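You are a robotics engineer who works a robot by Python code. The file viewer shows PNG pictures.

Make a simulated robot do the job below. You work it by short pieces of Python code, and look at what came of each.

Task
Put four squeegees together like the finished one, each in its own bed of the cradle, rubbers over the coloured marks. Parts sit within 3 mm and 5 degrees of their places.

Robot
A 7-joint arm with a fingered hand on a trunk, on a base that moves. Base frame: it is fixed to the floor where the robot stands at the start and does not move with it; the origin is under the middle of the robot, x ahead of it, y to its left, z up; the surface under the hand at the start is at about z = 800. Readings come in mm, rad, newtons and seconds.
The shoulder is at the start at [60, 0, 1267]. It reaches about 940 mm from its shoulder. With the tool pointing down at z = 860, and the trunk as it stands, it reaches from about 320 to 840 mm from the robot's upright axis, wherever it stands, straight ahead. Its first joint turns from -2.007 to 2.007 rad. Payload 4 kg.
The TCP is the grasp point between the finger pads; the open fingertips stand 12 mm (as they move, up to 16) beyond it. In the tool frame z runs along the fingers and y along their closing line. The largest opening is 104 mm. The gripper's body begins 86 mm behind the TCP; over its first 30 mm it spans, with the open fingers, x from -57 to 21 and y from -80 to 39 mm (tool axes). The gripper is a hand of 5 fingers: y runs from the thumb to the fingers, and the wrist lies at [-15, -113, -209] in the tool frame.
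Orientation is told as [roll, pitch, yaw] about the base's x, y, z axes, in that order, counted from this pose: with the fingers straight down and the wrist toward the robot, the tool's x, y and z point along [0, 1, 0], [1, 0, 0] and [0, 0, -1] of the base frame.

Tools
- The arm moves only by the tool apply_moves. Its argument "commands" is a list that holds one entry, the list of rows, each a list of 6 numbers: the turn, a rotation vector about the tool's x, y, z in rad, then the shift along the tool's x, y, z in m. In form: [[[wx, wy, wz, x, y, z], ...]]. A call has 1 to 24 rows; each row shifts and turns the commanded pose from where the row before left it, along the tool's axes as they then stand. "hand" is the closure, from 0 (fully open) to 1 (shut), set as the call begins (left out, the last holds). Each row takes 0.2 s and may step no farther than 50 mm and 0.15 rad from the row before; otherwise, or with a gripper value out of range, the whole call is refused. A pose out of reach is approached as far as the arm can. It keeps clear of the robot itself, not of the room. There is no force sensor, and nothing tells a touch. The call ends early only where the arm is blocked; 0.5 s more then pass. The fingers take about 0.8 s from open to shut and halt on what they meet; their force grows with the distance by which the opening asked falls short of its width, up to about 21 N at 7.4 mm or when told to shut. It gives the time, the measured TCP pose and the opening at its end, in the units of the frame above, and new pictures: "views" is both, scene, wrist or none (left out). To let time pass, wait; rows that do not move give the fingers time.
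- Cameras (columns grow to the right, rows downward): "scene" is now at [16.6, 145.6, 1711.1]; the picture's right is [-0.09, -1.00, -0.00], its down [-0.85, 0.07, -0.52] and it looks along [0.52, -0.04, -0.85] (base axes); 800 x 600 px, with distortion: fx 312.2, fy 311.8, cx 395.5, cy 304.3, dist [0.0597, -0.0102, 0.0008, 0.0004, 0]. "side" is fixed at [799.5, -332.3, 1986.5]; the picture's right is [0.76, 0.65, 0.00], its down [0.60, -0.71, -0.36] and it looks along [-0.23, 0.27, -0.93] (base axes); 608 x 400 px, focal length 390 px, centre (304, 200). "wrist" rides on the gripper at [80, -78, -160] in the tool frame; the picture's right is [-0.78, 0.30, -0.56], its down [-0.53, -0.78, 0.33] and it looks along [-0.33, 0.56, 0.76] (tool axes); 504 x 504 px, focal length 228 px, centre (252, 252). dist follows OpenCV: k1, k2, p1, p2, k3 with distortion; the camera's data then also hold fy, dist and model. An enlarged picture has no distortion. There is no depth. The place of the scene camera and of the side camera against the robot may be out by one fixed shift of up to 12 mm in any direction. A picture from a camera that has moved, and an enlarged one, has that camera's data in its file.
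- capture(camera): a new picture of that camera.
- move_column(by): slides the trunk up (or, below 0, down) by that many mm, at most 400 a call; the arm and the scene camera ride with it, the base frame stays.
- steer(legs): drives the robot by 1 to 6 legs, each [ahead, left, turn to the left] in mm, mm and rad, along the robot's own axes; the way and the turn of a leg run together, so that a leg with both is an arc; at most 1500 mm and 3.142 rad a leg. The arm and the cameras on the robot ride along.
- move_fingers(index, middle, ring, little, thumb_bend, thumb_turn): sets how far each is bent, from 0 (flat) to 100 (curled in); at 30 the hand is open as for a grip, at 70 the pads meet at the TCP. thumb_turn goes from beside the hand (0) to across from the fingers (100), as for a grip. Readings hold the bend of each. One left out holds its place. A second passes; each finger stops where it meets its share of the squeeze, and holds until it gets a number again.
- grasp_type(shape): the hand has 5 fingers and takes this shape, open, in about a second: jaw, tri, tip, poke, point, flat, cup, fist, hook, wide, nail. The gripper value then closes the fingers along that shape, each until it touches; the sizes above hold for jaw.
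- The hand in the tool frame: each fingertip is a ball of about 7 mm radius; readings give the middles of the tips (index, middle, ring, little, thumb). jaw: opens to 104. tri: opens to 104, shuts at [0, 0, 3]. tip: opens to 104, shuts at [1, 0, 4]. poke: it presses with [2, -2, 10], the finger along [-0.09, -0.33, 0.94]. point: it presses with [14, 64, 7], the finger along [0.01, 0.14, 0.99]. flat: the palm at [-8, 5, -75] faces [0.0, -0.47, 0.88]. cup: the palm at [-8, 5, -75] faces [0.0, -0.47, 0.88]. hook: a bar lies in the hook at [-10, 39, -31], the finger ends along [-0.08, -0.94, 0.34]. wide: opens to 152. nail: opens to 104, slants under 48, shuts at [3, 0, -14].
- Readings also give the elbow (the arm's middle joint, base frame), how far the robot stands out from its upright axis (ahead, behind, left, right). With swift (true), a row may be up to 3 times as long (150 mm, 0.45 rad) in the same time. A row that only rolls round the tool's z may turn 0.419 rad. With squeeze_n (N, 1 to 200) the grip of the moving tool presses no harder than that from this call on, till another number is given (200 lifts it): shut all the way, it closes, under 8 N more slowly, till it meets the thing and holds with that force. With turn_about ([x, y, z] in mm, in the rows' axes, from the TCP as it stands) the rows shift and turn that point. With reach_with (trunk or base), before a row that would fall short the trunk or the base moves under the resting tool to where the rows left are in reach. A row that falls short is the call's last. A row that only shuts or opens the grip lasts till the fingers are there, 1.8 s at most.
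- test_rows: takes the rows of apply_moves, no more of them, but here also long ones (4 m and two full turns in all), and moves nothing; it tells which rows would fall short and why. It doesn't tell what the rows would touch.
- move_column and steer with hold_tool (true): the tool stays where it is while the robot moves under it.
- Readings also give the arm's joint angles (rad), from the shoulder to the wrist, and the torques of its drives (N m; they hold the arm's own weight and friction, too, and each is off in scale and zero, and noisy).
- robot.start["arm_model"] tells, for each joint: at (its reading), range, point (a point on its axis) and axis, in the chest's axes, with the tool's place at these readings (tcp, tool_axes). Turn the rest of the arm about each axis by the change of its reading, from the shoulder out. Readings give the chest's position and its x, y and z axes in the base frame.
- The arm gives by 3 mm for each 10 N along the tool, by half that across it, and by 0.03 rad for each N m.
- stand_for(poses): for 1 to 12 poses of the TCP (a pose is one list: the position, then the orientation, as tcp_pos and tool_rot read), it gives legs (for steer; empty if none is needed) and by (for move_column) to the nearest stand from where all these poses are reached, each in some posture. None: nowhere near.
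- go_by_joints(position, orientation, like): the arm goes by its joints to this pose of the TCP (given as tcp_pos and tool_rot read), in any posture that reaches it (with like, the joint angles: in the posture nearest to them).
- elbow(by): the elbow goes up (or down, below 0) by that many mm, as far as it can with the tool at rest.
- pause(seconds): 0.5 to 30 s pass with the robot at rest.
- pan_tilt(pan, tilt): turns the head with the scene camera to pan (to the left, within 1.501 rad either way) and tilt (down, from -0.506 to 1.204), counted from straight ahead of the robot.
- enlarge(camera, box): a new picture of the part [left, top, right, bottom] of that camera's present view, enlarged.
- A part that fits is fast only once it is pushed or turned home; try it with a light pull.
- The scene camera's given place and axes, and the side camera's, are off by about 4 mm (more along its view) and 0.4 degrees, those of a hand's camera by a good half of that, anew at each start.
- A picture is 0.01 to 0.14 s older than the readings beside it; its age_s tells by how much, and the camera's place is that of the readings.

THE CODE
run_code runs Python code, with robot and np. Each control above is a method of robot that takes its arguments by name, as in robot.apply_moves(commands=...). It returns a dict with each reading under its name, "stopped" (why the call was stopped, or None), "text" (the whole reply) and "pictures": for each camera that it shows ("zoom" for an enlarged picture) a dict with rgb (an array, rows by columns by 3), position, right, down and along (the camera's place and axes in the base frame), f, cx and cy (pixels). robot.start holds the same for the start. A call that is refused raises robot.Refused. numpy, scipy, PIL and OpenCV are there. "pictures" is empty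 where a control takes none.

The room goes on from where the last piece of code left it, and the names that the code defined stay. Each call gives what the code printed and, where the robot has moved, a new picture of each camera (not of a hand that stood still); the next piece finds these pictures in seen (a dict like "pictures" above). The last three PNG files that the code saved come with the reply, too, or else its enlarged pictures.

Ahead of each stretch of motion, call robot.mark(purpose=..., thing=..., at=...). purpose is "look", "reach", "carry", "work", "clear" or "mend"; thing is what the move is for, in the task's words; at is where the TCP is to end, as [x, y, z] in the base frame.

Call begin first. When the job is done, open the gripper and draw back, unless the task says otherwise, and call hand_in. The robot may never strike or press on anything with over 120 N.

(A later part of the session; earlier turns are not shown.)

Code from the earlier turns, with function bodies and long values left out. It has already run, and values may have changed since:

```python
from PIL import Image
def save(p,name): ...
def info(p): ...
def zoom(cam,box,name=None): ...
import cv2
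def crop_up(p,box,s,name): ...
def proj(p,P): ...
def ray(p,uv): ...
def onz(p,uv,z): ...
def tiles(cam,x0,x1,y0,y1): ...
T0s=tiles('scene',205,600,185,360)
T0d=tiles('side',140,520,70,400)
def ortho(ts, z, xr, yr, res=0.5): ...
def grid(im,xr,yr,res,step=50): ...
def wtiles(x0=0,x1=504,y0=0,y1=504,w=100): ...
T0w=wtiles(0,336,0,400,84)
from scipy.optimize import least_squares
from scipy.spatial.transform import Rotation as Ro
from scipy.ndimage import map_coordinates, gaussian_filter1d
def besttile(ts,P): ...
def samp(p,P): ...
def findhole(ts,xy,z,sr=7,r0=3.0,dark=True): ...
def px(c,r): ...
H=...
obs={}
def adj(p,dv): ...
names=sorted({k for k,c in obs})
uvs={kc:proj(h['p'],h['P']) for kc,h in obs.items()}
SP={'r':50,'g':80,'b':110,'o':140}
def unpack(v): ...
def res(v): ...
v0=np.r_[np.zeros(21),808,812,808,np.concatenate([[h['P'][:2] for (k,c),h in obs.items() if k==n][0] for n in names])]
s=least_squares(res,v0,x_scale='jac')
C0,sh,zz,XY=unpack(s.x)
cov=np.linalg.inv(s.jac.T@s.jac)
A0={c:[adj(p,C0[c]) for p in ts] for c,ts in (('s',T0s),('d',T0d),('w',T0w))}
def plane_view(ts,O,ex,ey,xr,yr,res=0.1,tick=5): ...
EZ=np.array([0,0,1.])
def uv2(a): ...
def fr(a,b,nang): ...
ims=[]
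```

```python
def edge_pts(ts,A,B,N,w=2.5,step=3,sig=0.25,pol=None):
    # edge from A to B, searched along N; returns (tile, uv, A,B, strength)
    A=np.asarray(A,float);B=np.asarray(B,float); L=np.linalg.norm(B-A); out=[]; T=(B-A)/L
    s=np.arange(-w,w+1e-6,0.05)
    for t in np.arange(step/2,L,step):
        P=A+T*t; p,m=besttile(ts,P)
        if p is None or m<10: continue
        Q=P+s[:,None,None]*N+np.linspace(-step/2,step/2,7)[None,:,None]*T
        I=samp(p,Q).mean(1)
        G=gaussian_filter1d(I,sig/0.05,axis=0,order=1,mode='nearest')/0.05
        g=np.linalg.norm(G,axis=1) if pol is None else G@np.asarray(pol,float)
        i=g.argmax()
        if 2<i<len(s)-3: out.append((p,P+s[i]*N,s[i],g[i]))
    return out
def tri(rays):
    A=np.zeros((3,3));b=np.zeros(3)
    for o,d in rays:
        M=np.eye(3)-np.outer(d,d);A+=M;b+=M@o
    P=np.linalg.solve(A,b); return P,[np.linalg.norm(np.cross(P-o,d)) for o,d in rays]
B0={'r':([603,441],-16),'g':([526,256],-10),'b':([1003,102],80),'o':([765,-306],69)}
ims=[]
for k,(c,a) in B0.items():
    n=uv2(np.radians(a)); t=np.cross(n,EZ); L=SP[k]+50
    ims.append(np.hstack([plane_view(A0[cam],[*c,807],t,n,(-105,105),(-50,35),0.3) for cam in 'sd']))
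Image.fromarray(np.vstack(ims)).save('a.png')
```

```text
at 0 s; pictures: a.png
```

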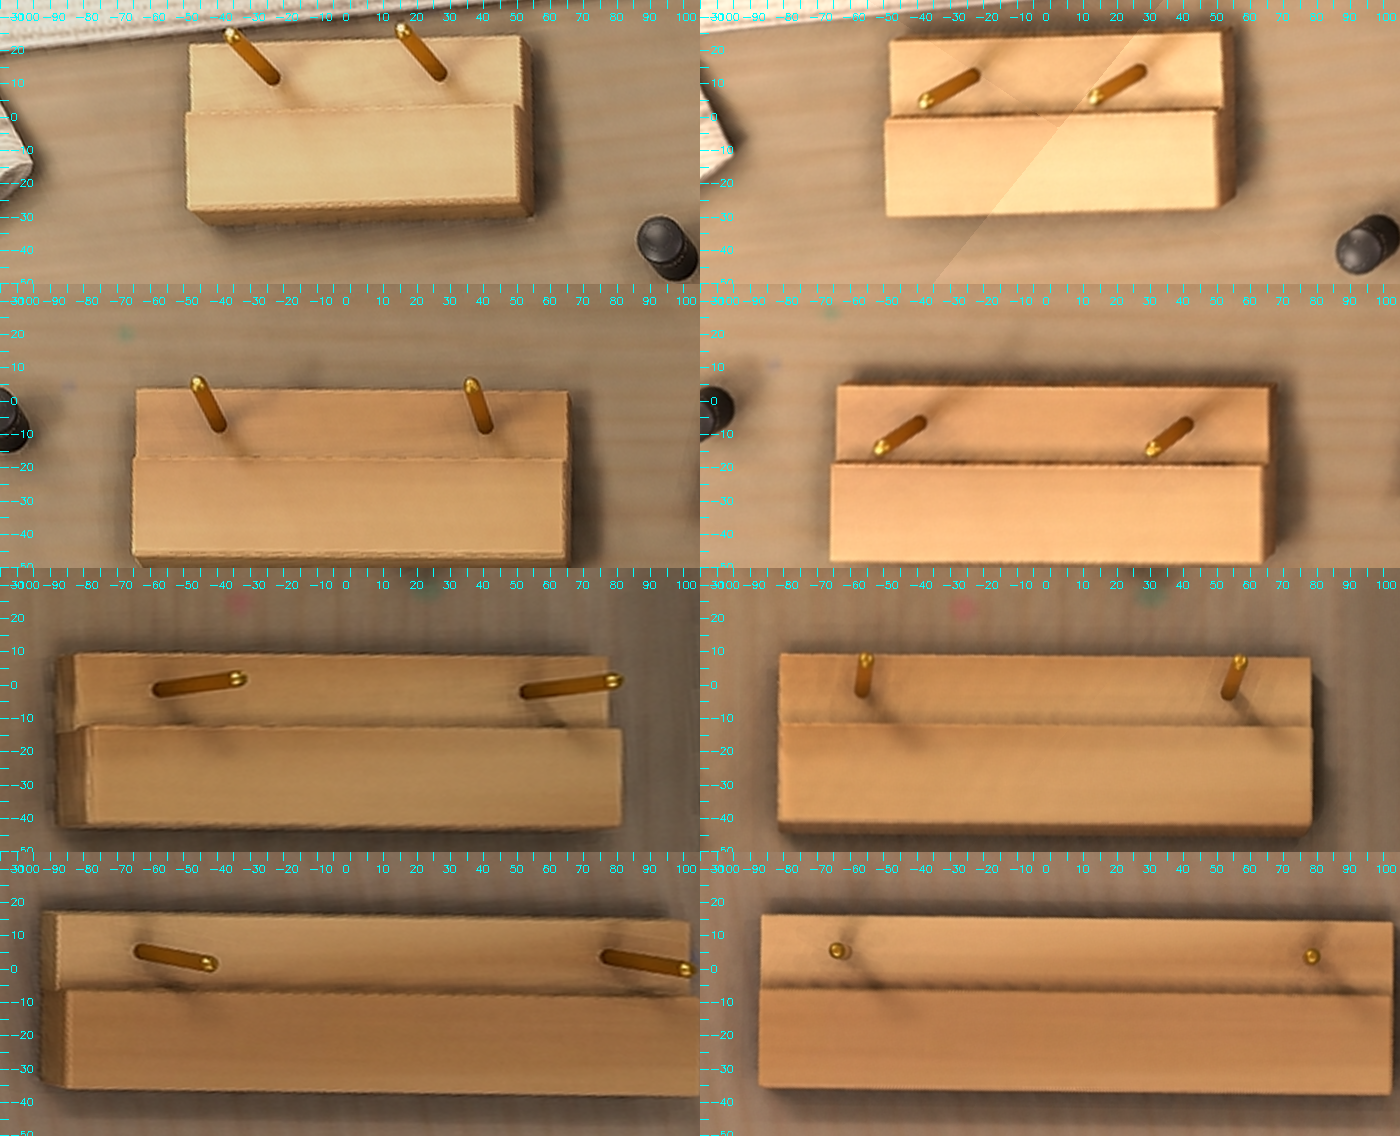

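```python
def bpt(k,col,row):
    i='rgbo'.index(k); c,a=B0[k]; n=uv2(np.radians(a)); t=np.cross(n,EZ)
    return np.array([*c,807])+t*(-105+0.3*(col%700))+n*(35-0.3*(row-284*i))
PB={'r':[(973,75),(1140,71),(273,78),(440,74)],'g':[(920,423),(1186,425),(219,426),(486,427)],'b':[(862,691),(1228,692),(159,690),(526,692)],'o':[(843,952),(1311,957),(141,951),(607,957)]}
PART={}
for k,l in PB.items():
    P=[bpt(k,*q) for q in l]; a=(P[0]+P[2])/2; b=(P[1]+P[3])/2
    PART['b'+k]=fr(a[:2],b[:2],B0[k][1]); print(k,np.linalg.norm(a-b))
for k,na in dict(rr=158,rg=81,rb=-10,ro=81,cr=177,cg=79,cb=65,co=-99).items(): PART[k]=fr(XY[k+'1'],XY[k+'2'],na)
for k,(c,a) in PART.items(): print(k,c,round(np.degrees(a),1))
cs,cd=A0['s'][0]['position'],A0['d'][0]['position']
def un(v): return np.asarray(v)/np.linalg.norm(v)
for k,a,b in (('r',(231,35),(926,101)),('g',(471,385),(1152,450)),('b',(238,679),(866,660)),('o',(209,964),(836,950))):
    print('tip',tri([(cs,un(bpt(k,*a)-cs)),(cd,un(bpt(k,*b)-cd))]))
# caps: silhouette fit of an upright cylinder
def capmask(ts,xy,z0,half=22,res=0.2):
    I=plane_view(ts,[xy[0],xy[1],z0],[1,0,0],[0,1,0],(-half,half),(-half,half),res,0)
    return I
CAP0={'A':px(39,581),'B':px(279,632),'C':px(394,613),'D':px(823,558),'E':px(732,187),'F':np.array([1022.,150]),'G':px(1100,381),'H':px(1349,346)}
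rows=[]
for cam in 'sdw':
    rows.append(np.hstack([capmask(A0[cam],xy+[8,-5],800,20,0.22) for xy in CAP0.values()]))
Image.fromarray(np.vstack(rows)).save('a.png')
xy=CAP0['D']+[8,-5]; p,_=besttile(A0['w'],[*xy,800]); u,v=proj(p,[*xy,805]).astype(int); crop_up(p,(u-40,v-40,u+40,v+40),8,'b.png')
```

```text
r 50.114369196868104
g 79.95126640648043
b 109.95092086926792
o 140.1097159371897
br [614.62 435.64   0.  ] -14.6
bg [518.59 256.47   0.  ] -10.3
bb [1000.81  100.38    0.  ] 79.8
bo [ 773.69 -304.7     0.  ] 68.3
rr [484.52  99.21   0.  ] 156.7
rg [586.23  63.69   0.  ] 79.7
rb [715.73  -9.44   0.  ] -10.2
ro [667.76 232.01   0.  ] 81.1
cr [969.75 287.12   0.  ] 176.6
cg [ 413.87 -424.39    0.  ] 78.1
cb [ 589.57 -453.41    0.  ] 64.8
co [879.72 186.46   0.  ] -100.3
tip (array([621.26, 460.42, 829.12]), [np.float64(0.12907158845047792), np.float64(0.12907158845037967)])
tip (array([511.77, 217.54, 829.66]), [np.float64(0.06796939795602455), np.float64(0.06796939795574052)])
tip (array([947.16, 110.34, 828.99]), [np.float64(0.06091723629034366), np.float64(0.06091723629034047)])
tip (array([ 708.82, -278.92,  829.1 ]), [np.float64(0.06566034199603508), np.float64(0.06566034199597287)])
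at 0 s; pictures: a.png, b.png
```

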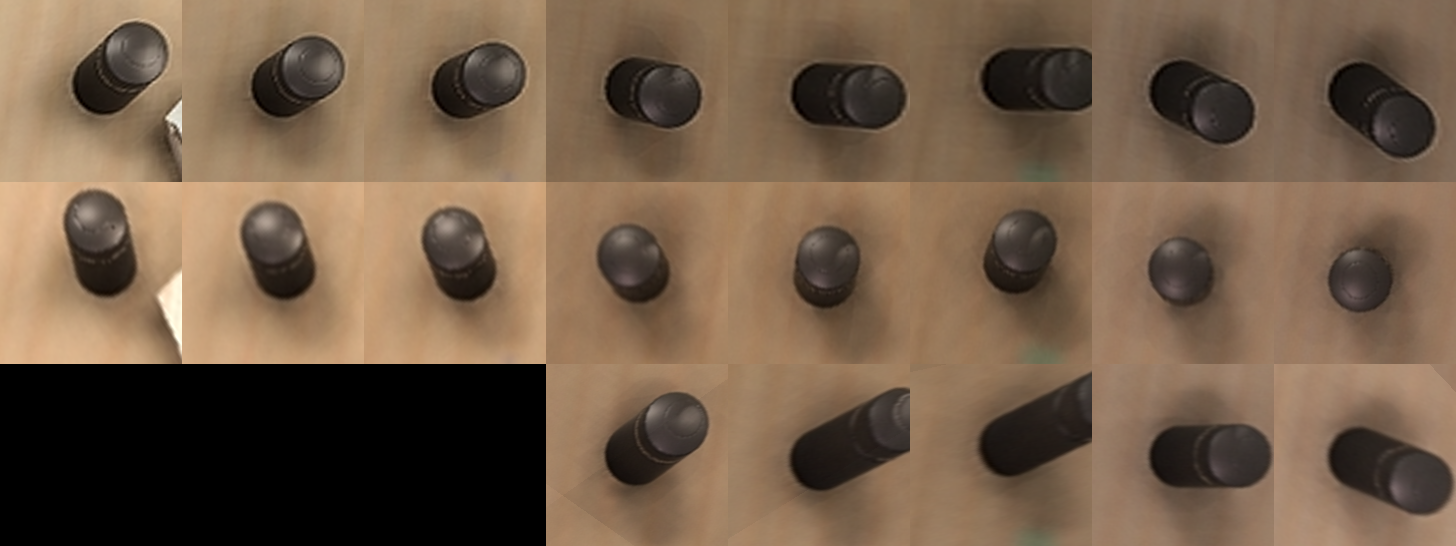

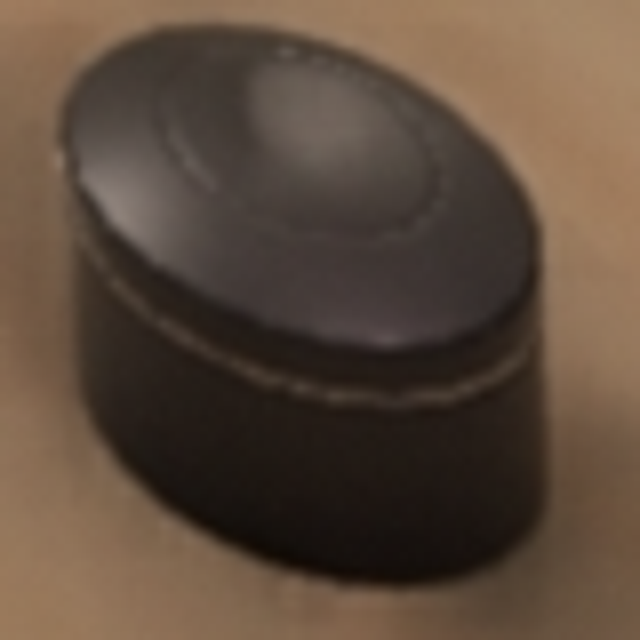

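```python
def cap_rays(ts,xy,z0,h=14,r=7,w=3):
    p,m=besttile(ts,[xy[0],xy[1],z0+h/2])
    if p is None or m<20: return []
    o=p['position']; k=(o[2]-z0)/(o[2]-z0-h); top=o[:2]+(np.asarray(xy)-o[:2])*k
    d=un(top-xy); out=[]; s=np.arange(-w,w+.01,0.05)
    a0=np.arctan2(d[1],d[0]); pts=[]
    for a in np.linspace(-np.pi/2,np.pi/2,16): pts.append((top+r*k*uv2(a0+a)[:2],uv2(a0+a))); pts.append((xy-r*uv2(a0+a)[:2],-uv2(a0+a)))
    for f in (.25,.5,.75):
        for sg in (1,-1): N=uv2(a0+sg*np.pi/2); pts.append((xy+(top-xy)*f+r*N[:2],N))
    for P,N in pts:
        Q=np.r_[P,z0]+s[:,None]*N; I=samp(p,Q); g=gaussian_filter1d(I[:,0]-0.5*I[:,2],5,order=1,mode='nearest'); i=g.argmax()
        if 2<i<len(s)-3: out.append((o,Q[i]))
    return out
def cap_res(rays,xy,z0,h,r):
    R=[]
    for o,Q in rays:
        d=(Q-o)/(Q[2]-o[2]); a=(o+d*(z0-o[2]))[:2]-xy; b=d[:2]
        t=np.clip(-(a@b)/(b@b+1e-12),0,h); R.append(np.linalg.norm(a+b*t)-r)
    return np.array(R)
def fitcap(sets,xy,z0,h=14,r=7,free=False):
    xy=np.array(xy,float)
    for w in (5,3,1.5):
        rays=sum([cap_rays(ts,xy,z0,h,r,w) for ts in sets],[])
        if free: s=least_squares(lambda v:cap_res(rays,v[:2],z0,v[2],v[3]),[*xy,h,r],loss='soft_l1',f_scale=.2); h,r=s.x[2:]
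        else: s=least_squares(lambda v:cap_res(rays,v,z0,h,r),xy,loss='soft_l1',f_scale=.2)
        xy=s.x[:2]
    return xy,h,r,np.median(abs(s.fun))
CAP={}
for k,xy in CAP0.items():
    f=fitcap([A0[c] for c in 'sdw'],xy+[10,-8],799.8,free=True); CAP[k]=f[0]; print(k,f)
# cradle frame
a=np.arctan2(*(XY['sc1']-XY['sc2'])[::-1]); print(np.degrees(a))
CT=uv2(a); CN=np.cross(CT,EZ); CO=np.r_[(XY['sc1']+XY['sc2'])/2,0]; print(CT,CN,CO)
Image.fromarray(plane_view(A0['d'],CO+[0,0,807],CN,CT,(-35,330),(-110,110),0.25,10)).save('a.png')
Image.fromarray(plane_view(A0['w'],CO+[0,0,807],CN,CT,(-35,330),(-110,110),0.25,10)).save('b.png')
```

```text
A (array([566.26, 645.74]), np.float64(11.54615695571261), np.float64(6.930013560013975), np.float64(0.07274917229223243))
B (array([524.73, 453.1 ]), np.float64(11.483707736752576), np.float64(6.910971697606713), np.float64(0.06267787514615675))
C (array([539.6 , 360.77]), np.float64(11.451810444687128), np.float64(6.942420425237857), np.float64(0.05142796253070259))
D (array([581.71,  17.11]), np.float64(11.355117885637585), np.float64(6.960600288366296), np.float64(0.05190882155764465))
E (array([879.52,  88.79]), np.float64(11.547434943966998), np.float64(6.945364056685227), np.float64(0.09954868468308753))
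F (array([1032.85,  147.52]), np.float64(11.723942009535675), np.float64(6.9022948899433), np.float64(0.13577273043467297))
G (array([ 723.09, -205.28]), np.float64(11.349586995004863), np.float64(6.962470421218528), np.float64(0.09385473281805101))
H (array([ 750.37, -405.04]), np.float64(11.416585472531795), np.float64(6.922319274519171), np.float64(0.1088824650205309))
-10.313708707701364
[ 0.98 -0.18  0.  ] [-0.18 -0.98  0.  ] [555.52 -46.51   0.  ]
at 0 s; pictures: a.png, b.png
```

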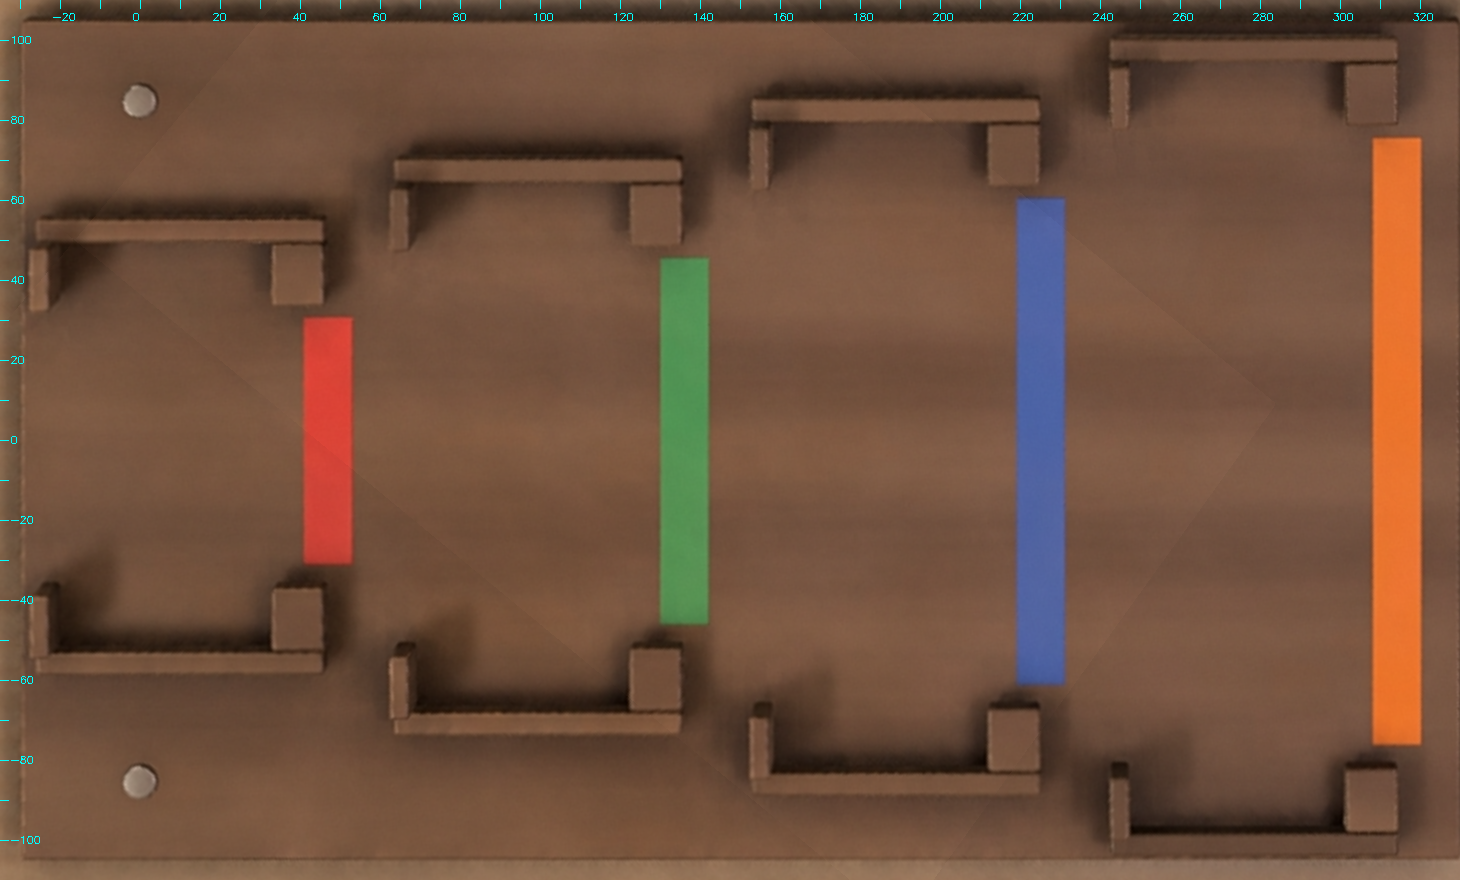

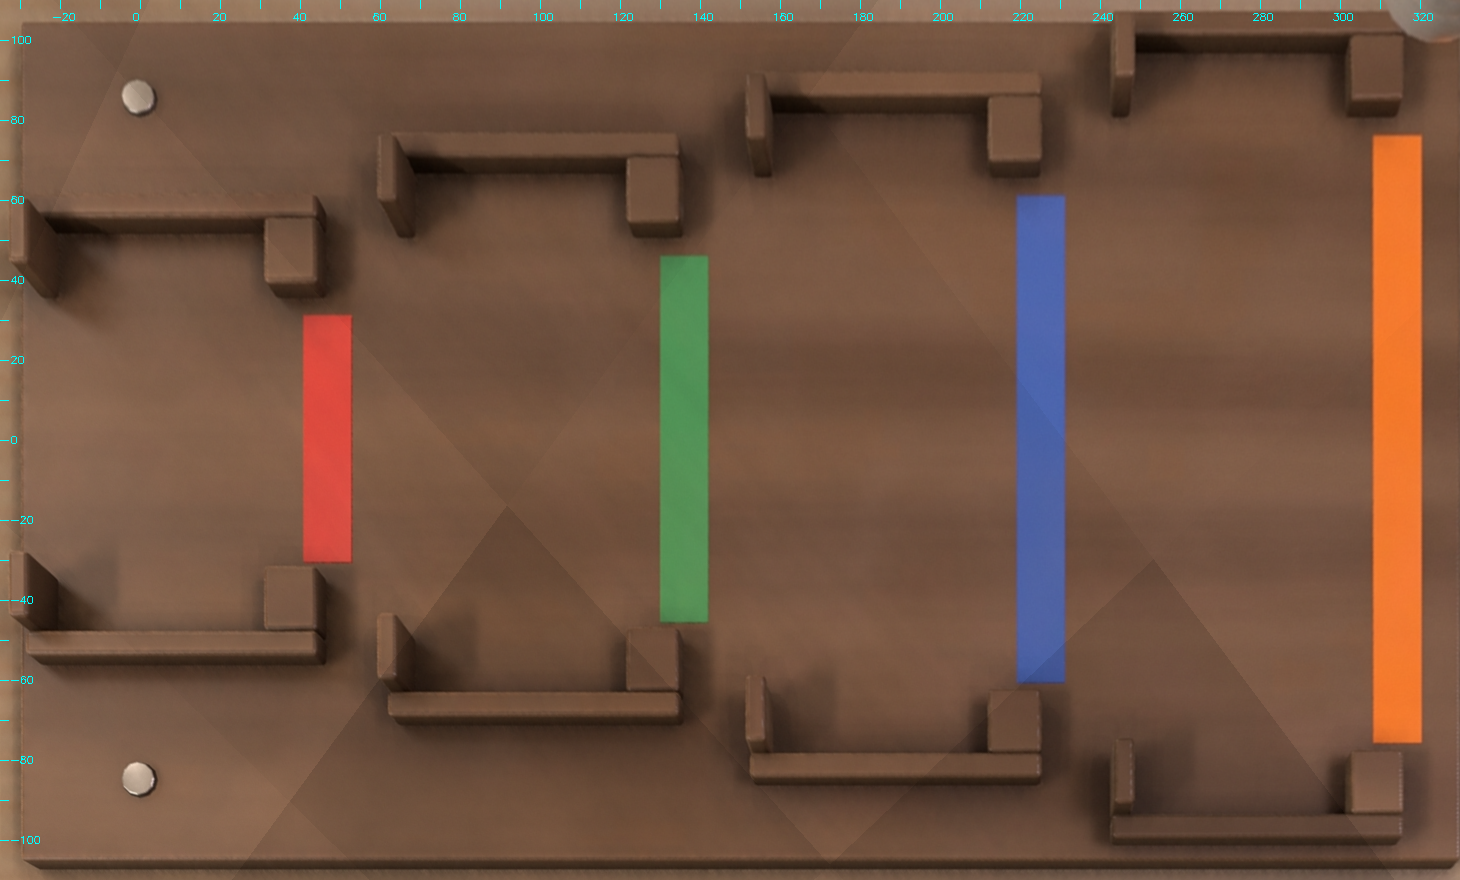

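```python
ZT=799.8; ZP=806.8
BED={k:(CO+CN*(22.2+89*i),np.arctan2(CN[1],CN[0])) for i,k in enumerate('rgbo')}
ims=[]
for k in ('br','ro','co','cr'):
    c,a=PART[k]; n=uv2(a); t=np.cross(n,EZ)
    ims.append(np.hstack([plane_view(A0[cam],c+[0,0,802],t,n,(-80,80),(-70,65) if k!='br' else (-50,40),0.3) for cam in 'sd']))
Image.fromarray(np.vstack(ims[:2])).save('a.png'); Image.fromarray(np.vstack(ims[2:])).save('b.png')
save(zoom('scene',[315,280,355,310]),'c.png')
def pose6(P,psi): return [*map(float,P),0.,0.,float(np.radians(psi))]
def gp(k,z=816):
    c,a=PART[k]; return c+uv2(a)*(10.5 if k[0]=='r' else -15)+[0,0,z]
def bp(k,z=830): c,a=BED[k]; return c+uv2(a)*-15+[0,0,z]
print(robot.stand_for(poses=[pose6(gp('bg'),-10),pose6(gp('br'),-15),pose6(bp('g'),-100),pose6(bp('r'),-100),pose6(gp('rr'),-23),pose6(bp('r'),80),pose6(gp('bo'),-112),pose6(bp('o'),80)])['text'])
print(robot.stand_for(poses=[pose6(gp('bb'),80),pose6(bp('b'),-100),pose6(gp('cr'),-3),pose6(bp('r'),80),pose6(gp('co'),-100),pose6(bp('o'),-100),pose6(gp('rg'),-100),pose6(bp('g'),80),pose6(gp('cg'),-102),pose6(gp('cb'),-115)])['text'])
```

```text
legs: [[300.0, -75.0, 0.0]]
by: 0.0
legs: [[375.0, 75.0, 0.0]]
by: -100.0
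at 0 s; pictures: scene, wrist, side, a.png, b.png, c.png
```

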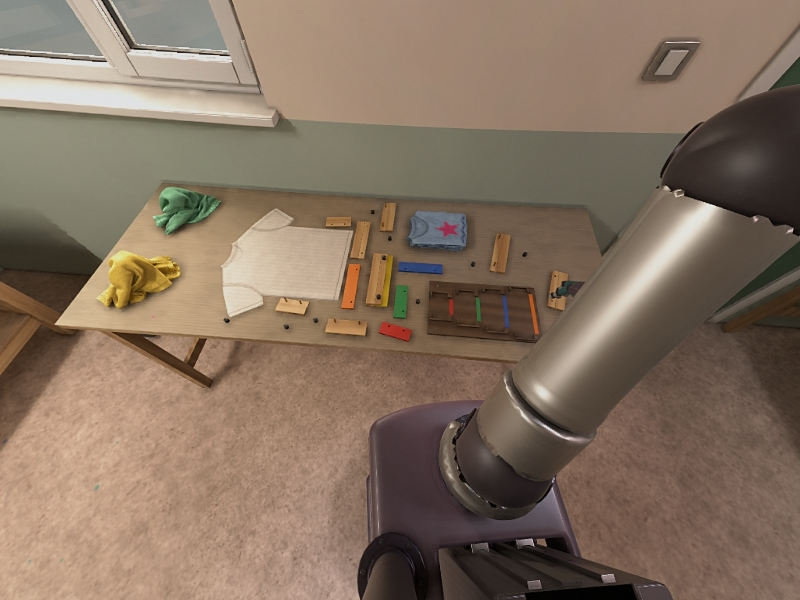

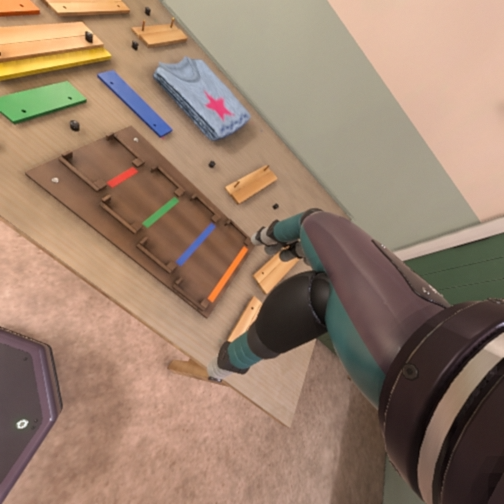

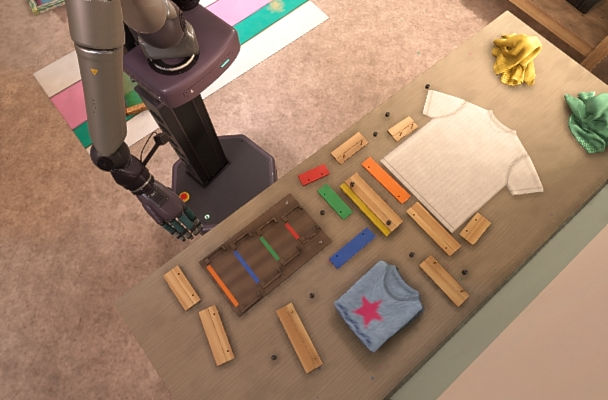

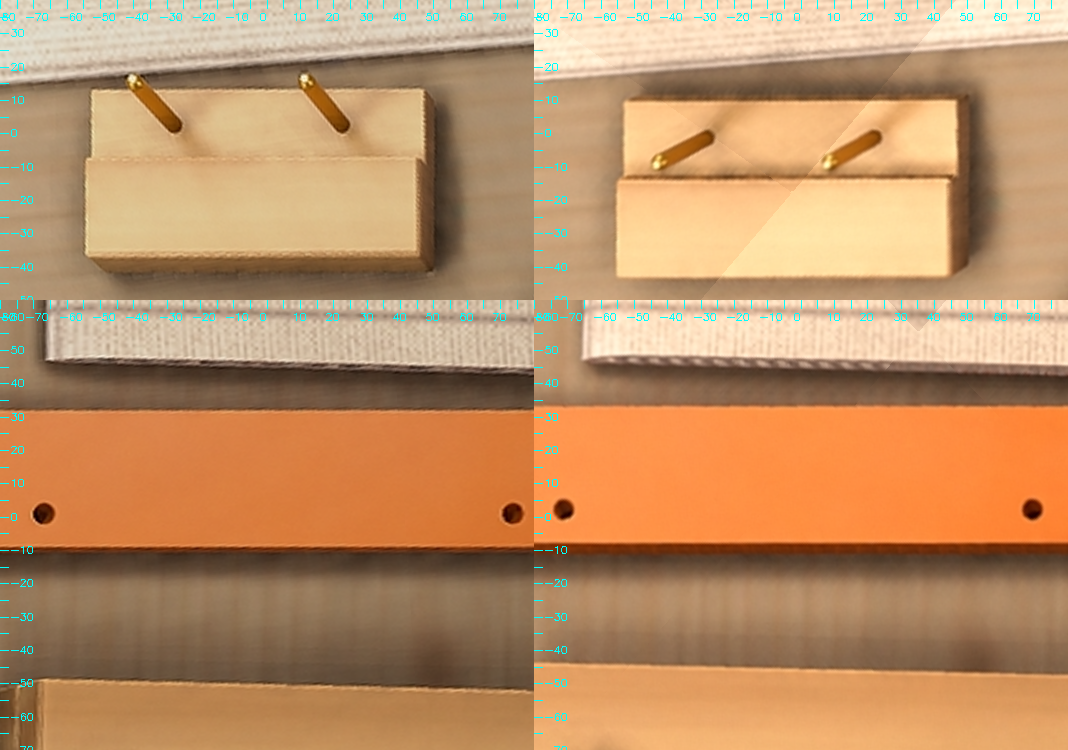

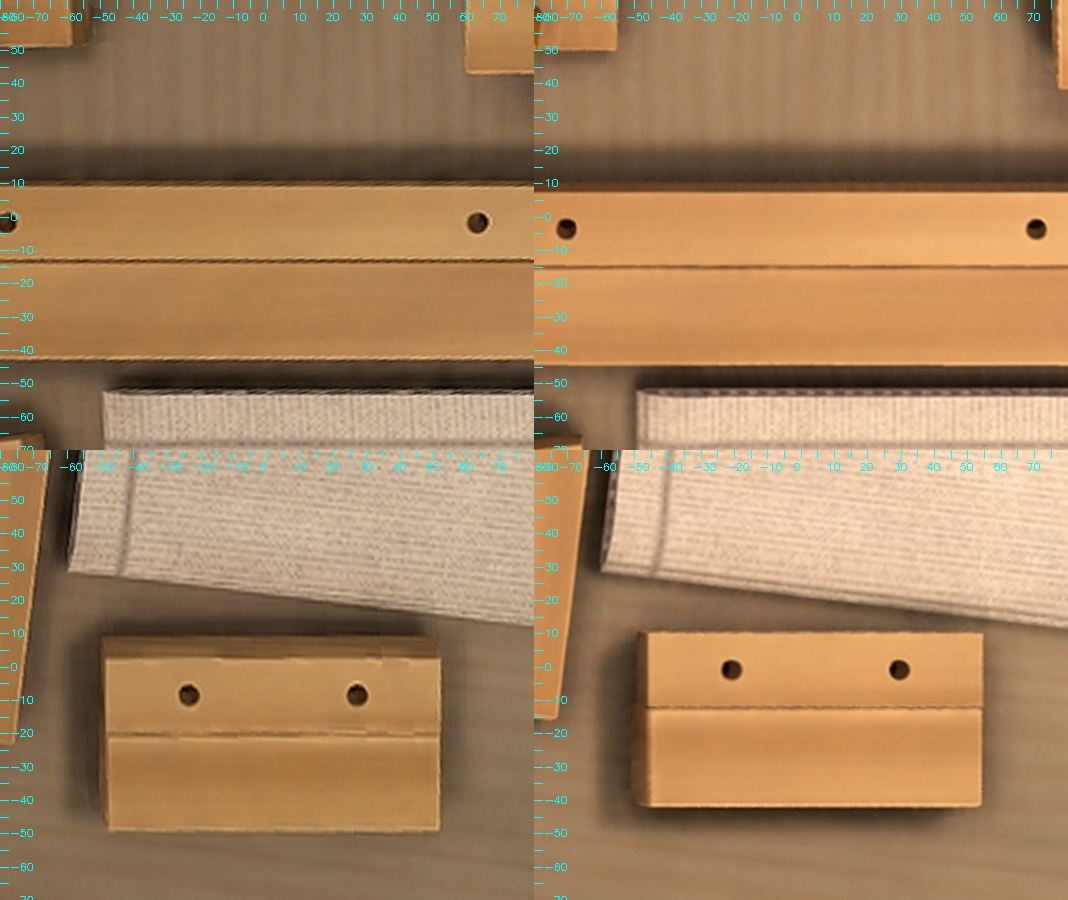

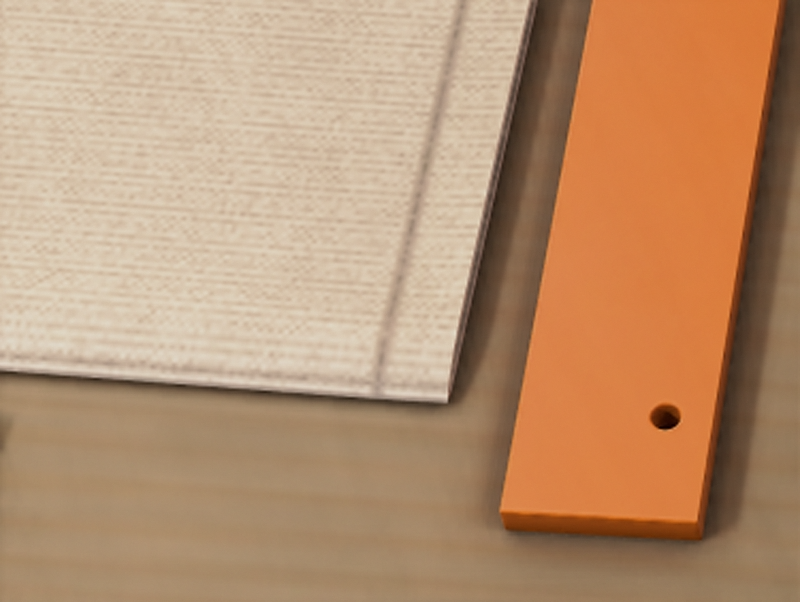

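```python
AM=robot.start['arm_model']; q0=np.array(AM['at']); JP=np.array(AM['point']); JA=np.array(AM['axis']); JA/=np.linalg.norm(JA,axis=1)[:,None]; JR=np.array(AM['range'])
R00=np.array([[0,1,0],[1,0,0],[0,0,-1.]]).T
def Rt(psi,roll=0,pitch=0): return Ro.from_euler('xyz',[roll,pitch,np.radians(psi)]).as_matrix()@R00
def fk(q):
    R=np.eye(3); t=np.zeros(3); pts=[]; axs=[]
    for i in range(7):
        pts.append(R@JP[i]+t); axs.append(R@JA[i])
        Ri=Ro.from_rotvec(JA[i]*(q[i]-q0[i])).as_matrix()
        t=t+R@(JP[i]-Ri@JP[i]); R=R@Ri
    return R@np.array(AM['tcp'])+t,R@np.array(AM['tool_axes']).T,np.array(pts),np.array(axs)
def ik(P,R,q,chest,head=0,n=60):
    Rh=Ro.from_euler('z',head).as_matrix(); P=Rh.T@(np.asarray(P)-chest); R=Rh.T@R; q=np.array(q,float)
    for it in range(n):
        p,r,pts,axs=fk(q); e=np.r_[(P-p)/300,Ro.from_matrix(R@r.T).as_rotvec()]
        if np.linalg.norm(e)<1e-4 and it>8: break
        J=np.vstack([np.cross(axs,p-pts).T/300,axs.T]); Ji=J.T@np.linalg.inv(J@J.T+1e-3*np.eye(6))
        u=(q-JR.mean(1))/(np.diff(JR,axis=1)[:,0]/2)
        dq=Ji@e+((np.eye(7)-np.linalg.pinv(J)@J)@(-0.3*u**5) if it<n-15 else 0)
        dq*=min(1,0.3/abs(dq).max()); q=np.clip(q+dq,JR[:,0],JR[:,1])
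    return q,np.linalg.norm(e)*300,pts[3]
def sweep(P,chest,psis=(0,-25,-50,-75,-100,-115)):
    q=q0.copy(); out=[]
    for psi in psis:
        q,e,el=ik(P,Rt(psi),q,np.array(chest,float)); out.append((psi,q,round(e,1),el))
    return out
for ch in ([0,0,1267],[150,50,1267],[300,100,1267]):
    print(ch)
    for k in 'ro':
        for ps in ((0,-50,-100),(0,40,80)):
            o=sweep(bp(k),ch,ps)[-1]; print('  ',k,*o)
```

```text
[0, 0, 1267]
   r -100 [-0.8   1.82 -1.2   1.32  1.02  0.99  1.5 ] 0.0 [295.68 243.18 -86.74]
   r 80 [ 0.1   1.4  -0.37  1.26 -1.86 -1.08  0.58] 0.0 [402.12 -33.3   59.81]
   o -100 [-0.17  1.64 -0.95  1.35  0.75  0.5   1.15] 0.0 [402.88  60.77 -23.28]
   o 80 [ 0.57  1.64 -0.59  0.69 -1.98 -1.47  0.57] 0.0 [ 352.84 -187.89  -24.18]
[150, 50, 1267]
   r -100 [ 0.18  1.24  0.22  1.86  1.66 -0.86 -0.05] 0.0 [384.26 -59.92 114.13]
   r 80 [ 0.32  1.28 -0.3   1.69 -1.88 -0.97  0.14] 0.0 [ 377.22 -103.24  102.18]
   o -100 [ 0.15  1.41 -0.63  1.73  1.01 -0.02  0.49] 0.0 [400.61 -50.66  55.99]
   o 80 [ 0.7   1.54 -0.64  1.04 -2.03 -1.45  0.2 ] 0.0 [ 326.46 -224.89    9.82]
[300, 100, 1267]
   r -100 [ 0.8   1.43  0.44  2.24  0.98 -1.28  0.23] 0.0 [ 299.29 -249.02   49.49]
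   r 80 [ 0.52  1.31 -0.43  1.92 -1.86 -1.01 -0.28] 0.0 [ 351.65 -168.04   91.7 ]
   o -100 [ 0.77  1.27 -0.35  1.9   0.42 -0.45  0.52] 0.0 [ 299.9  -231.31  103.45]
   o 80 [ 0.91  1.57 -0.75  1.11 -2.08 -1.5  -0.08] 0.0 [ 274.04 -275.52    0.59]
at 0 s; pictures: none, as the robot has not moved
```

```python
def rows_from(P0,R0,poses):
    rows=[]; P,R=np.array(P0,float),R0
    for Q,S in poses:
        rows.append([*Ro.from_matrix(R.T@S).as_rotvec(),*(R.T@(np.asarray(Q)-P)/1000)]); P,R=np.asarray(Q,float),S
    return [[float(x) for x in r] for r in rows]
def Rof(rot): return Ro.from_euler('xyz',rot).as_matrix()@R00
LAST=robot.start
def test(wps):
    rows=rows_from(LAST['tcp_pos'],Rof(LAST['tool_rot']),[(np.array(P,float),Rt(a)) for P,a in wps])
    r=robot.test_rows(commands=[rows]); print(r['text']); return r
U=np.array([0,0,60.])
test([(gp('bg')+U,-10),(gp('bg'),-10),(gp('bg')+U,-10),(bp('g')+U,-100),(bp('g'),-100),(bp('g')+U,-100),(gp('br')+U,-15),(gp('br'),-15),(gp('br')+U,-15),(bp('r')+U,-100),(bp('r'),-100)])
test([(gp('bo')+U,-112),(gp('bo'),-112),(gp('bo')+U,-112),(bp('o')+U,0),(bp('o')+U,80),(bp('o'),80)])
test([(gp('bo')+U,68),(gp('bo'),68),(gp('bo')+U,68),(bp('o')+U,0),(bp('o')+U,-100),(bp('o'),-100)])
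for P,a in ((gp('bo'),-112),(gp('bo'),68),(gp('br'),-15),(bp('o'),80),(bp('r'),-100),(gp('bb'),80),(gp('cr'),-3),(gp('co'),-100),(gp('co'),80)):
    print(P,a,robot.stand_for(poses=[pose6(P,a)])['text'].replace('\n',' '))
```

```text
every row is in reach
fingertips at the last pose, as now bent (base frame): [[549.0, -111.0, 827.0], [532.0, -109.0, 826.0], [515.0, -106.0, 830.0], [501.0, -101.0, 849.0], [563.0, 5.0, 828.0]]
would fall short: row 1, 2, 3, 4 (row 1: joint 4 at its end (1 is at the shoulder); short by 59.0 mm and 0.262 rad; another posture of the arm reaches the last pose; with reach_with the robot looks for a place from which the rows are in reach)
fingertips at the last pose, as now bent (base frame): [[510.0, -257.0, 827.0], [526.0, -259.0, 826.0], [543.0, -262.0, 830.0], [558.0, -267.0, 849.0], [495.0, -374.0, 828.0]]
would fall short: row 1, 2, 3, 4 (row 1: joint 4 at its end (1 is at the shoulder); short by 105.0 mm and 0.279 rad; another posture of the arm reaches the last pose; with reach_with the robot looks for a place from which the rows are in reach)
fingertips at the last pose, as now bent (base frame): [[501.0, -374.0, 827.0], [484.0, -372.0, 826.0], [468.0, -369.0, 830.0], [453.0, -364.0, 849.0], [516.0, -257.0, 828.0]]
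[ 768.15 -318.64  816.  ] -112 legs: [[225.0, -75.0, 0.0]] by: -100.0
[ 768.15 -318.64  816.  ] 68 legs: [[225.0, -225.0, 0.0]] by: 0.0
[600.11 439.43 816.  ] -15 legs: [[75.0, 75.0, 0.0]] by: -100.0
[ 506.43 -316.28  830.  ] 80 legs: [[75.0, -75.0, 0.0]] by: 0.0
[554.23 -53.59 830.  ] -100 legs: [] by: 0.0
[998.15  85.62 816.  ] 80 legs: [[375.0, 0.0, 0.0]] by: -200.0
[984.73 286.22 816.  ] -3 legs: [[375.0, 75.0, 0.0]] by: 0.0
[882.4  201.22 816.  ] -100 legs: [[375.0, 150.0, 0.0]] by: 0.0
[882.4  201.22 816.  ] 80 legs: [[300.0, 0.0, 0.0]] by: -100.0
at 0 s; pictures: scene, wrist, side
```

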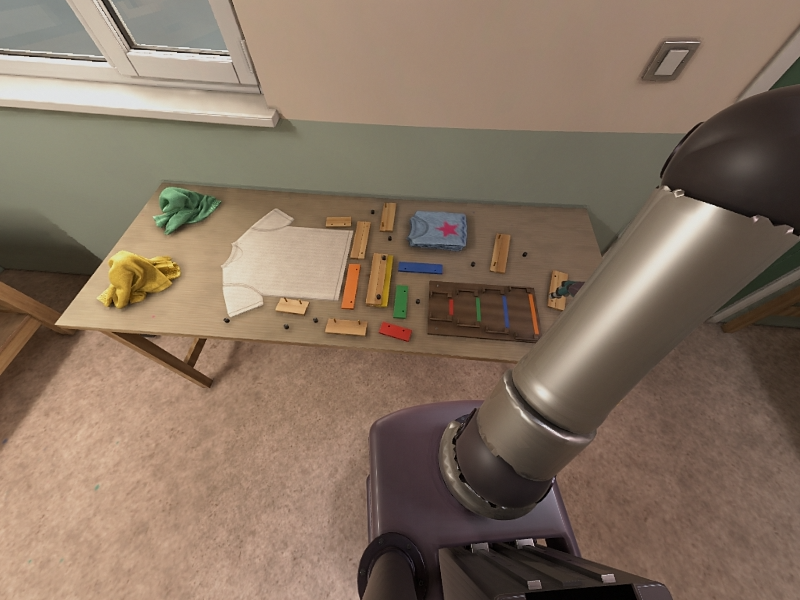

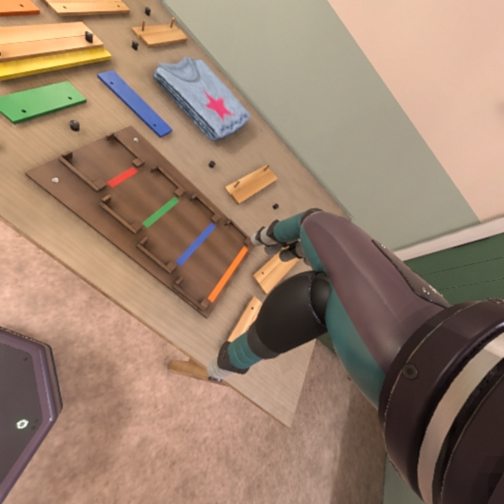

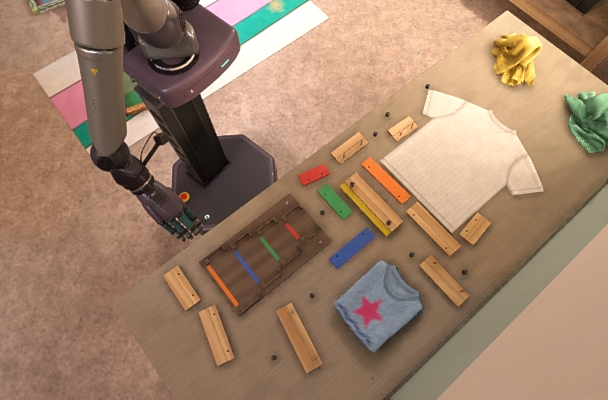

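```python
CP=np.array(robot.start['tcp_pos'],float); CR=Rof(robot.start['tool_rot']); LOG=[]
def show(r):
    print('t',r['time_s'],'tcp',r['tcp_pos'],'rot',np.degrees(r['tool_rot']),'w',r['gripper_width'],'stop',r['stopped'],'| meas-cmd',np.array(r['tcp_pos'])-CP,np.degrees(Ro.from_matrix(Rof(r['tool_rot'])@CR.T).as_rotvec()))
def run(poses,quiet=False,**kw):
    global CP,CR,LAST
    n=len(poses); k=int(np.ceil(n/24)); 
    for ch in np.array_split(np.arange(n),k):
        ps=[poses[i] for i in ch]
        r=robot.apply_moves(commands=[rows_from(CP,CR,ps)],**kw); CP,CR=np.array(ps[-1][0],float),ps[-1][1]; LAST=r; LOG.append((CP.copy(),CR.copy(),r))
        if r['stopped']: print('STOPPED',r['text']); raise RuntimeError('stopped')
    if not quiet: show(r)
    return r
def yaw_of(R): return np.degrees(np.arctan2(R[1,1],R[0,1]))
def path(P1,R1,zH=None,via=None,P0=None,R0=None,vmax=47,wmax=0.146,v0=12,v1=12):
    P0=CP if P0 is None else np.asarray(P0,float); R0=CR if R0 is None else R0; P1=np.asarray(P1,float)
    if np.isscalar(R1): R1=Rt(R1)
    s=np.linspace(0,1,2001); h=s**3*(10-15*s+6*s*s) if zH is not None else s
    P=P0+np.outer(h,P1-P0)
    if via is not None: P[:,:2]+=np.outer(4*h*(1-h),np.asarray(via)-(P0+P1)[:2]/2)
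    if zH is not None: P[:,2]=zH-(zH-P0[2])*(1-s)**5-(zH-P1[2])*s**5
    y0,y1=yaw_of(R0),yaw_of(R1); t0=Ro.from_matrix(Rt(y0).T@R0).as_rotvec(); t1=Ro.from_matrix(Rt(y1).T@R1).as_rotvec()
    d=np.linalg.norm(np.diff(P,axis=0),axis=1); L=np.r_[0,np.cumsum(d)]
    v=np.minimum(vmax,np.minimum(np.sqrt(v0**2+2*14*L),np.sqrt(v1**2+2*14*(L[-1]-L))))[1:]
    c=np.r_[0,np.cumsum(np.maximum(d/v,np.diff(h)*np.hypot(np.radians(y1-y0),np.linalg.norm(t1-t0))/wmax)+1e-9)]
    n=max(1,int(np.ceil(c[-1]))); out=[]
    for x in np.linspace(0,c[-1],n+1)[1:]:
        hh=np.interp(x,c,h); out.append((np.array([np.interp(x,c,P[:,j]) for j in range(3)]),Rt(y0+(y1-y0)*hh)@Ro.from_rotvec(t0+(t1-t0)*hh).as_matrix()))
    return out
def line(P1,R1=None,step=8,P0=None,R0=None):
    P0=CP if P0 is None else np.asarray(P0,float); R0=CR if R0 is None else R0; R1=R0 if R1 is None else R1
    if np.isscalar(R1): R1=Rt(R1)
    w=Ro.from_matrix(R0.T@R1).as_rotvec(); n=max(1,int(np.ceil(max(np.linalg.norm(P1-P0)/step,np.linalg.norm(w)/0.1)-1e-6)))
    return [(P0+(np.asarray(P1)-P0)*i/n,R0@Ro.from_rotvec(w*i/n).as_matrix()) for i in range(1,n+1)]
def stay(n=1): return [(CP.copy(),CR.copy())]*n
def mark(p,t,at): robot.mark(purpose=p,thing=t,at=[round(float(x),1) for x in at])
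def hw(w): return float(np.clip(1-w/104,0,1))
psi=np.degrees(PART['bg'][1]); G=gp('bg',817)
mark('reach','base of the green squeegee',G)
r=robot.grasp_type(shape='tri'); print(r['fingertips'],r['bend'])
ps=path(G+[0,0,28],psi,zH=960); print(len(ps))
r=run(ps,hand=hw(66)); print(r['fingertips'],r['bend'],r['joint angles'])
```

```text
[[7.8, 58.2, 3.4], [-9.2, 59.1, 4.2], [-24.6, -7.9, -50.0], [-35.6, -8.6, -54.4], [-0.6, -59.2, 2.3]] [31.0, 30.0, 92.0, 92.0, 30.0, 97.0]
17
t 5.8 tcp [502.1, 262.7, 847.6] rot [  0.06   0.06 -10.14] w 65.7 stop None | meas-cmd [-1.74  3.54  2.6 ] [0.07 0.05 0.18]
[[8.1, 38.6, 3.5], [-9.5, 40.1, 4.4], [-25.6, -7.5, -54.9], [-35.4, -8.4, -61.9], [0.1, -41.4, 3.1]] [45.0, 44.0, 95.0, 96.0, 45.0, 99.0] [-1.045, 1.276, -0.443, 1.669, 1.199, -0.169, -0.066]
at 6 s; pictures: scene, wrist, side
```

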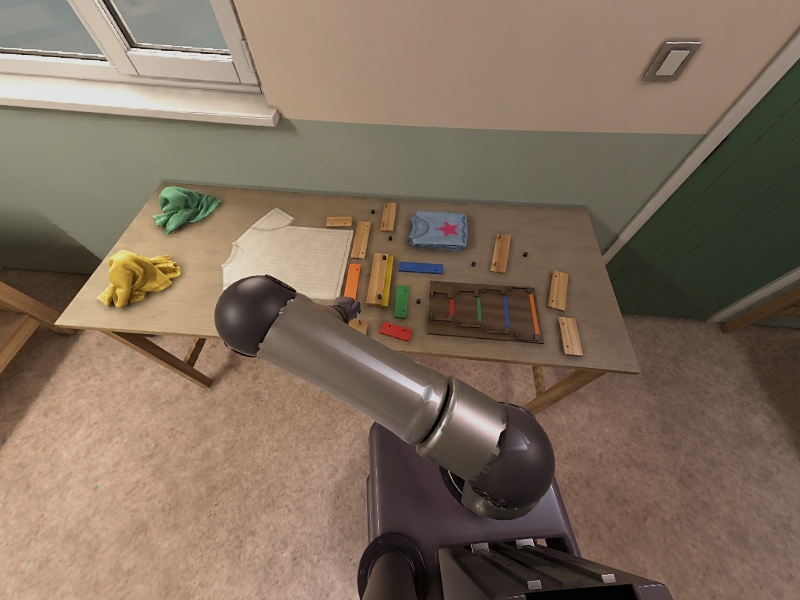

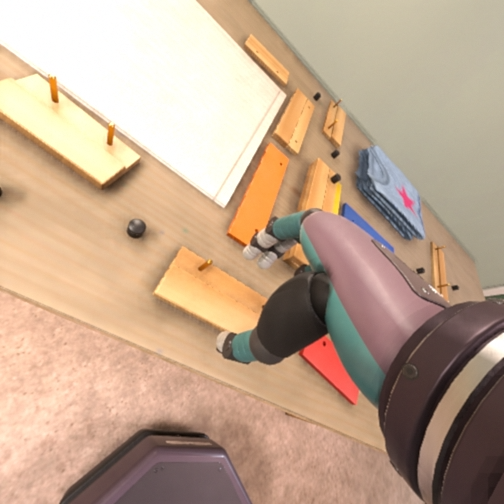

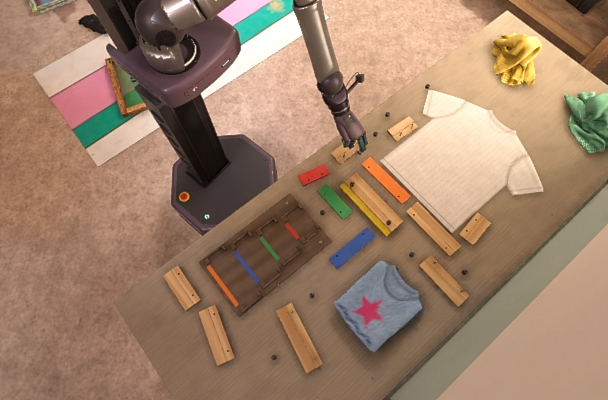

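```python
import time
def wmos():
    r=robot.capture(camera='wrist'); b=r['pictures']['wrist']; M=np.zeros((2016,2016,3),np.float32); 
    for i in range(4):
        for j in range(4):
            p=zoom('wrist',[126*j,126*i,126*j+126,126*i+126]); t=p['rgb'].astype(np.float32)
            g=b['rgb'][126*i:126*i+126,126*j:126*j+126].reshape(-1,3).mean(0)/np.maximum(t.reshape(-1,3).mean(0),1)
            M[504*i:504*i+504,504*j:504*j+504]=t*g
            if i==0 and j==0: q=dict(p)
    q['rgb']=np.clip(M,0,255).astype(np.uint8); q['read']={k:v for k,v in r.items() if k!='pictures'}
    return q
t=time.time(); W=wmos(); print(time.time()-t,info(W))
Image.fromarray(W['rgb'][700:1600,450:1450]).save('a.png')
```

```text
11.7195565700531 {'position': array([ 439.7,  355.1, 1006.5]), 'right': array([ 0.16, -0.82,  0.56]), 'down': array([-0.86, -0.39, -0.33]), 'along': array([ 0.49, -0.43, -0.76]), 'f': 913.3, 'cx': 1008.0, 'cy': 1008.0, 'age_s': 0.026, 'read': {'stopped': None, 'text': 'taken', 'taken': ''}}
at 6 s; pictures: a.png
```

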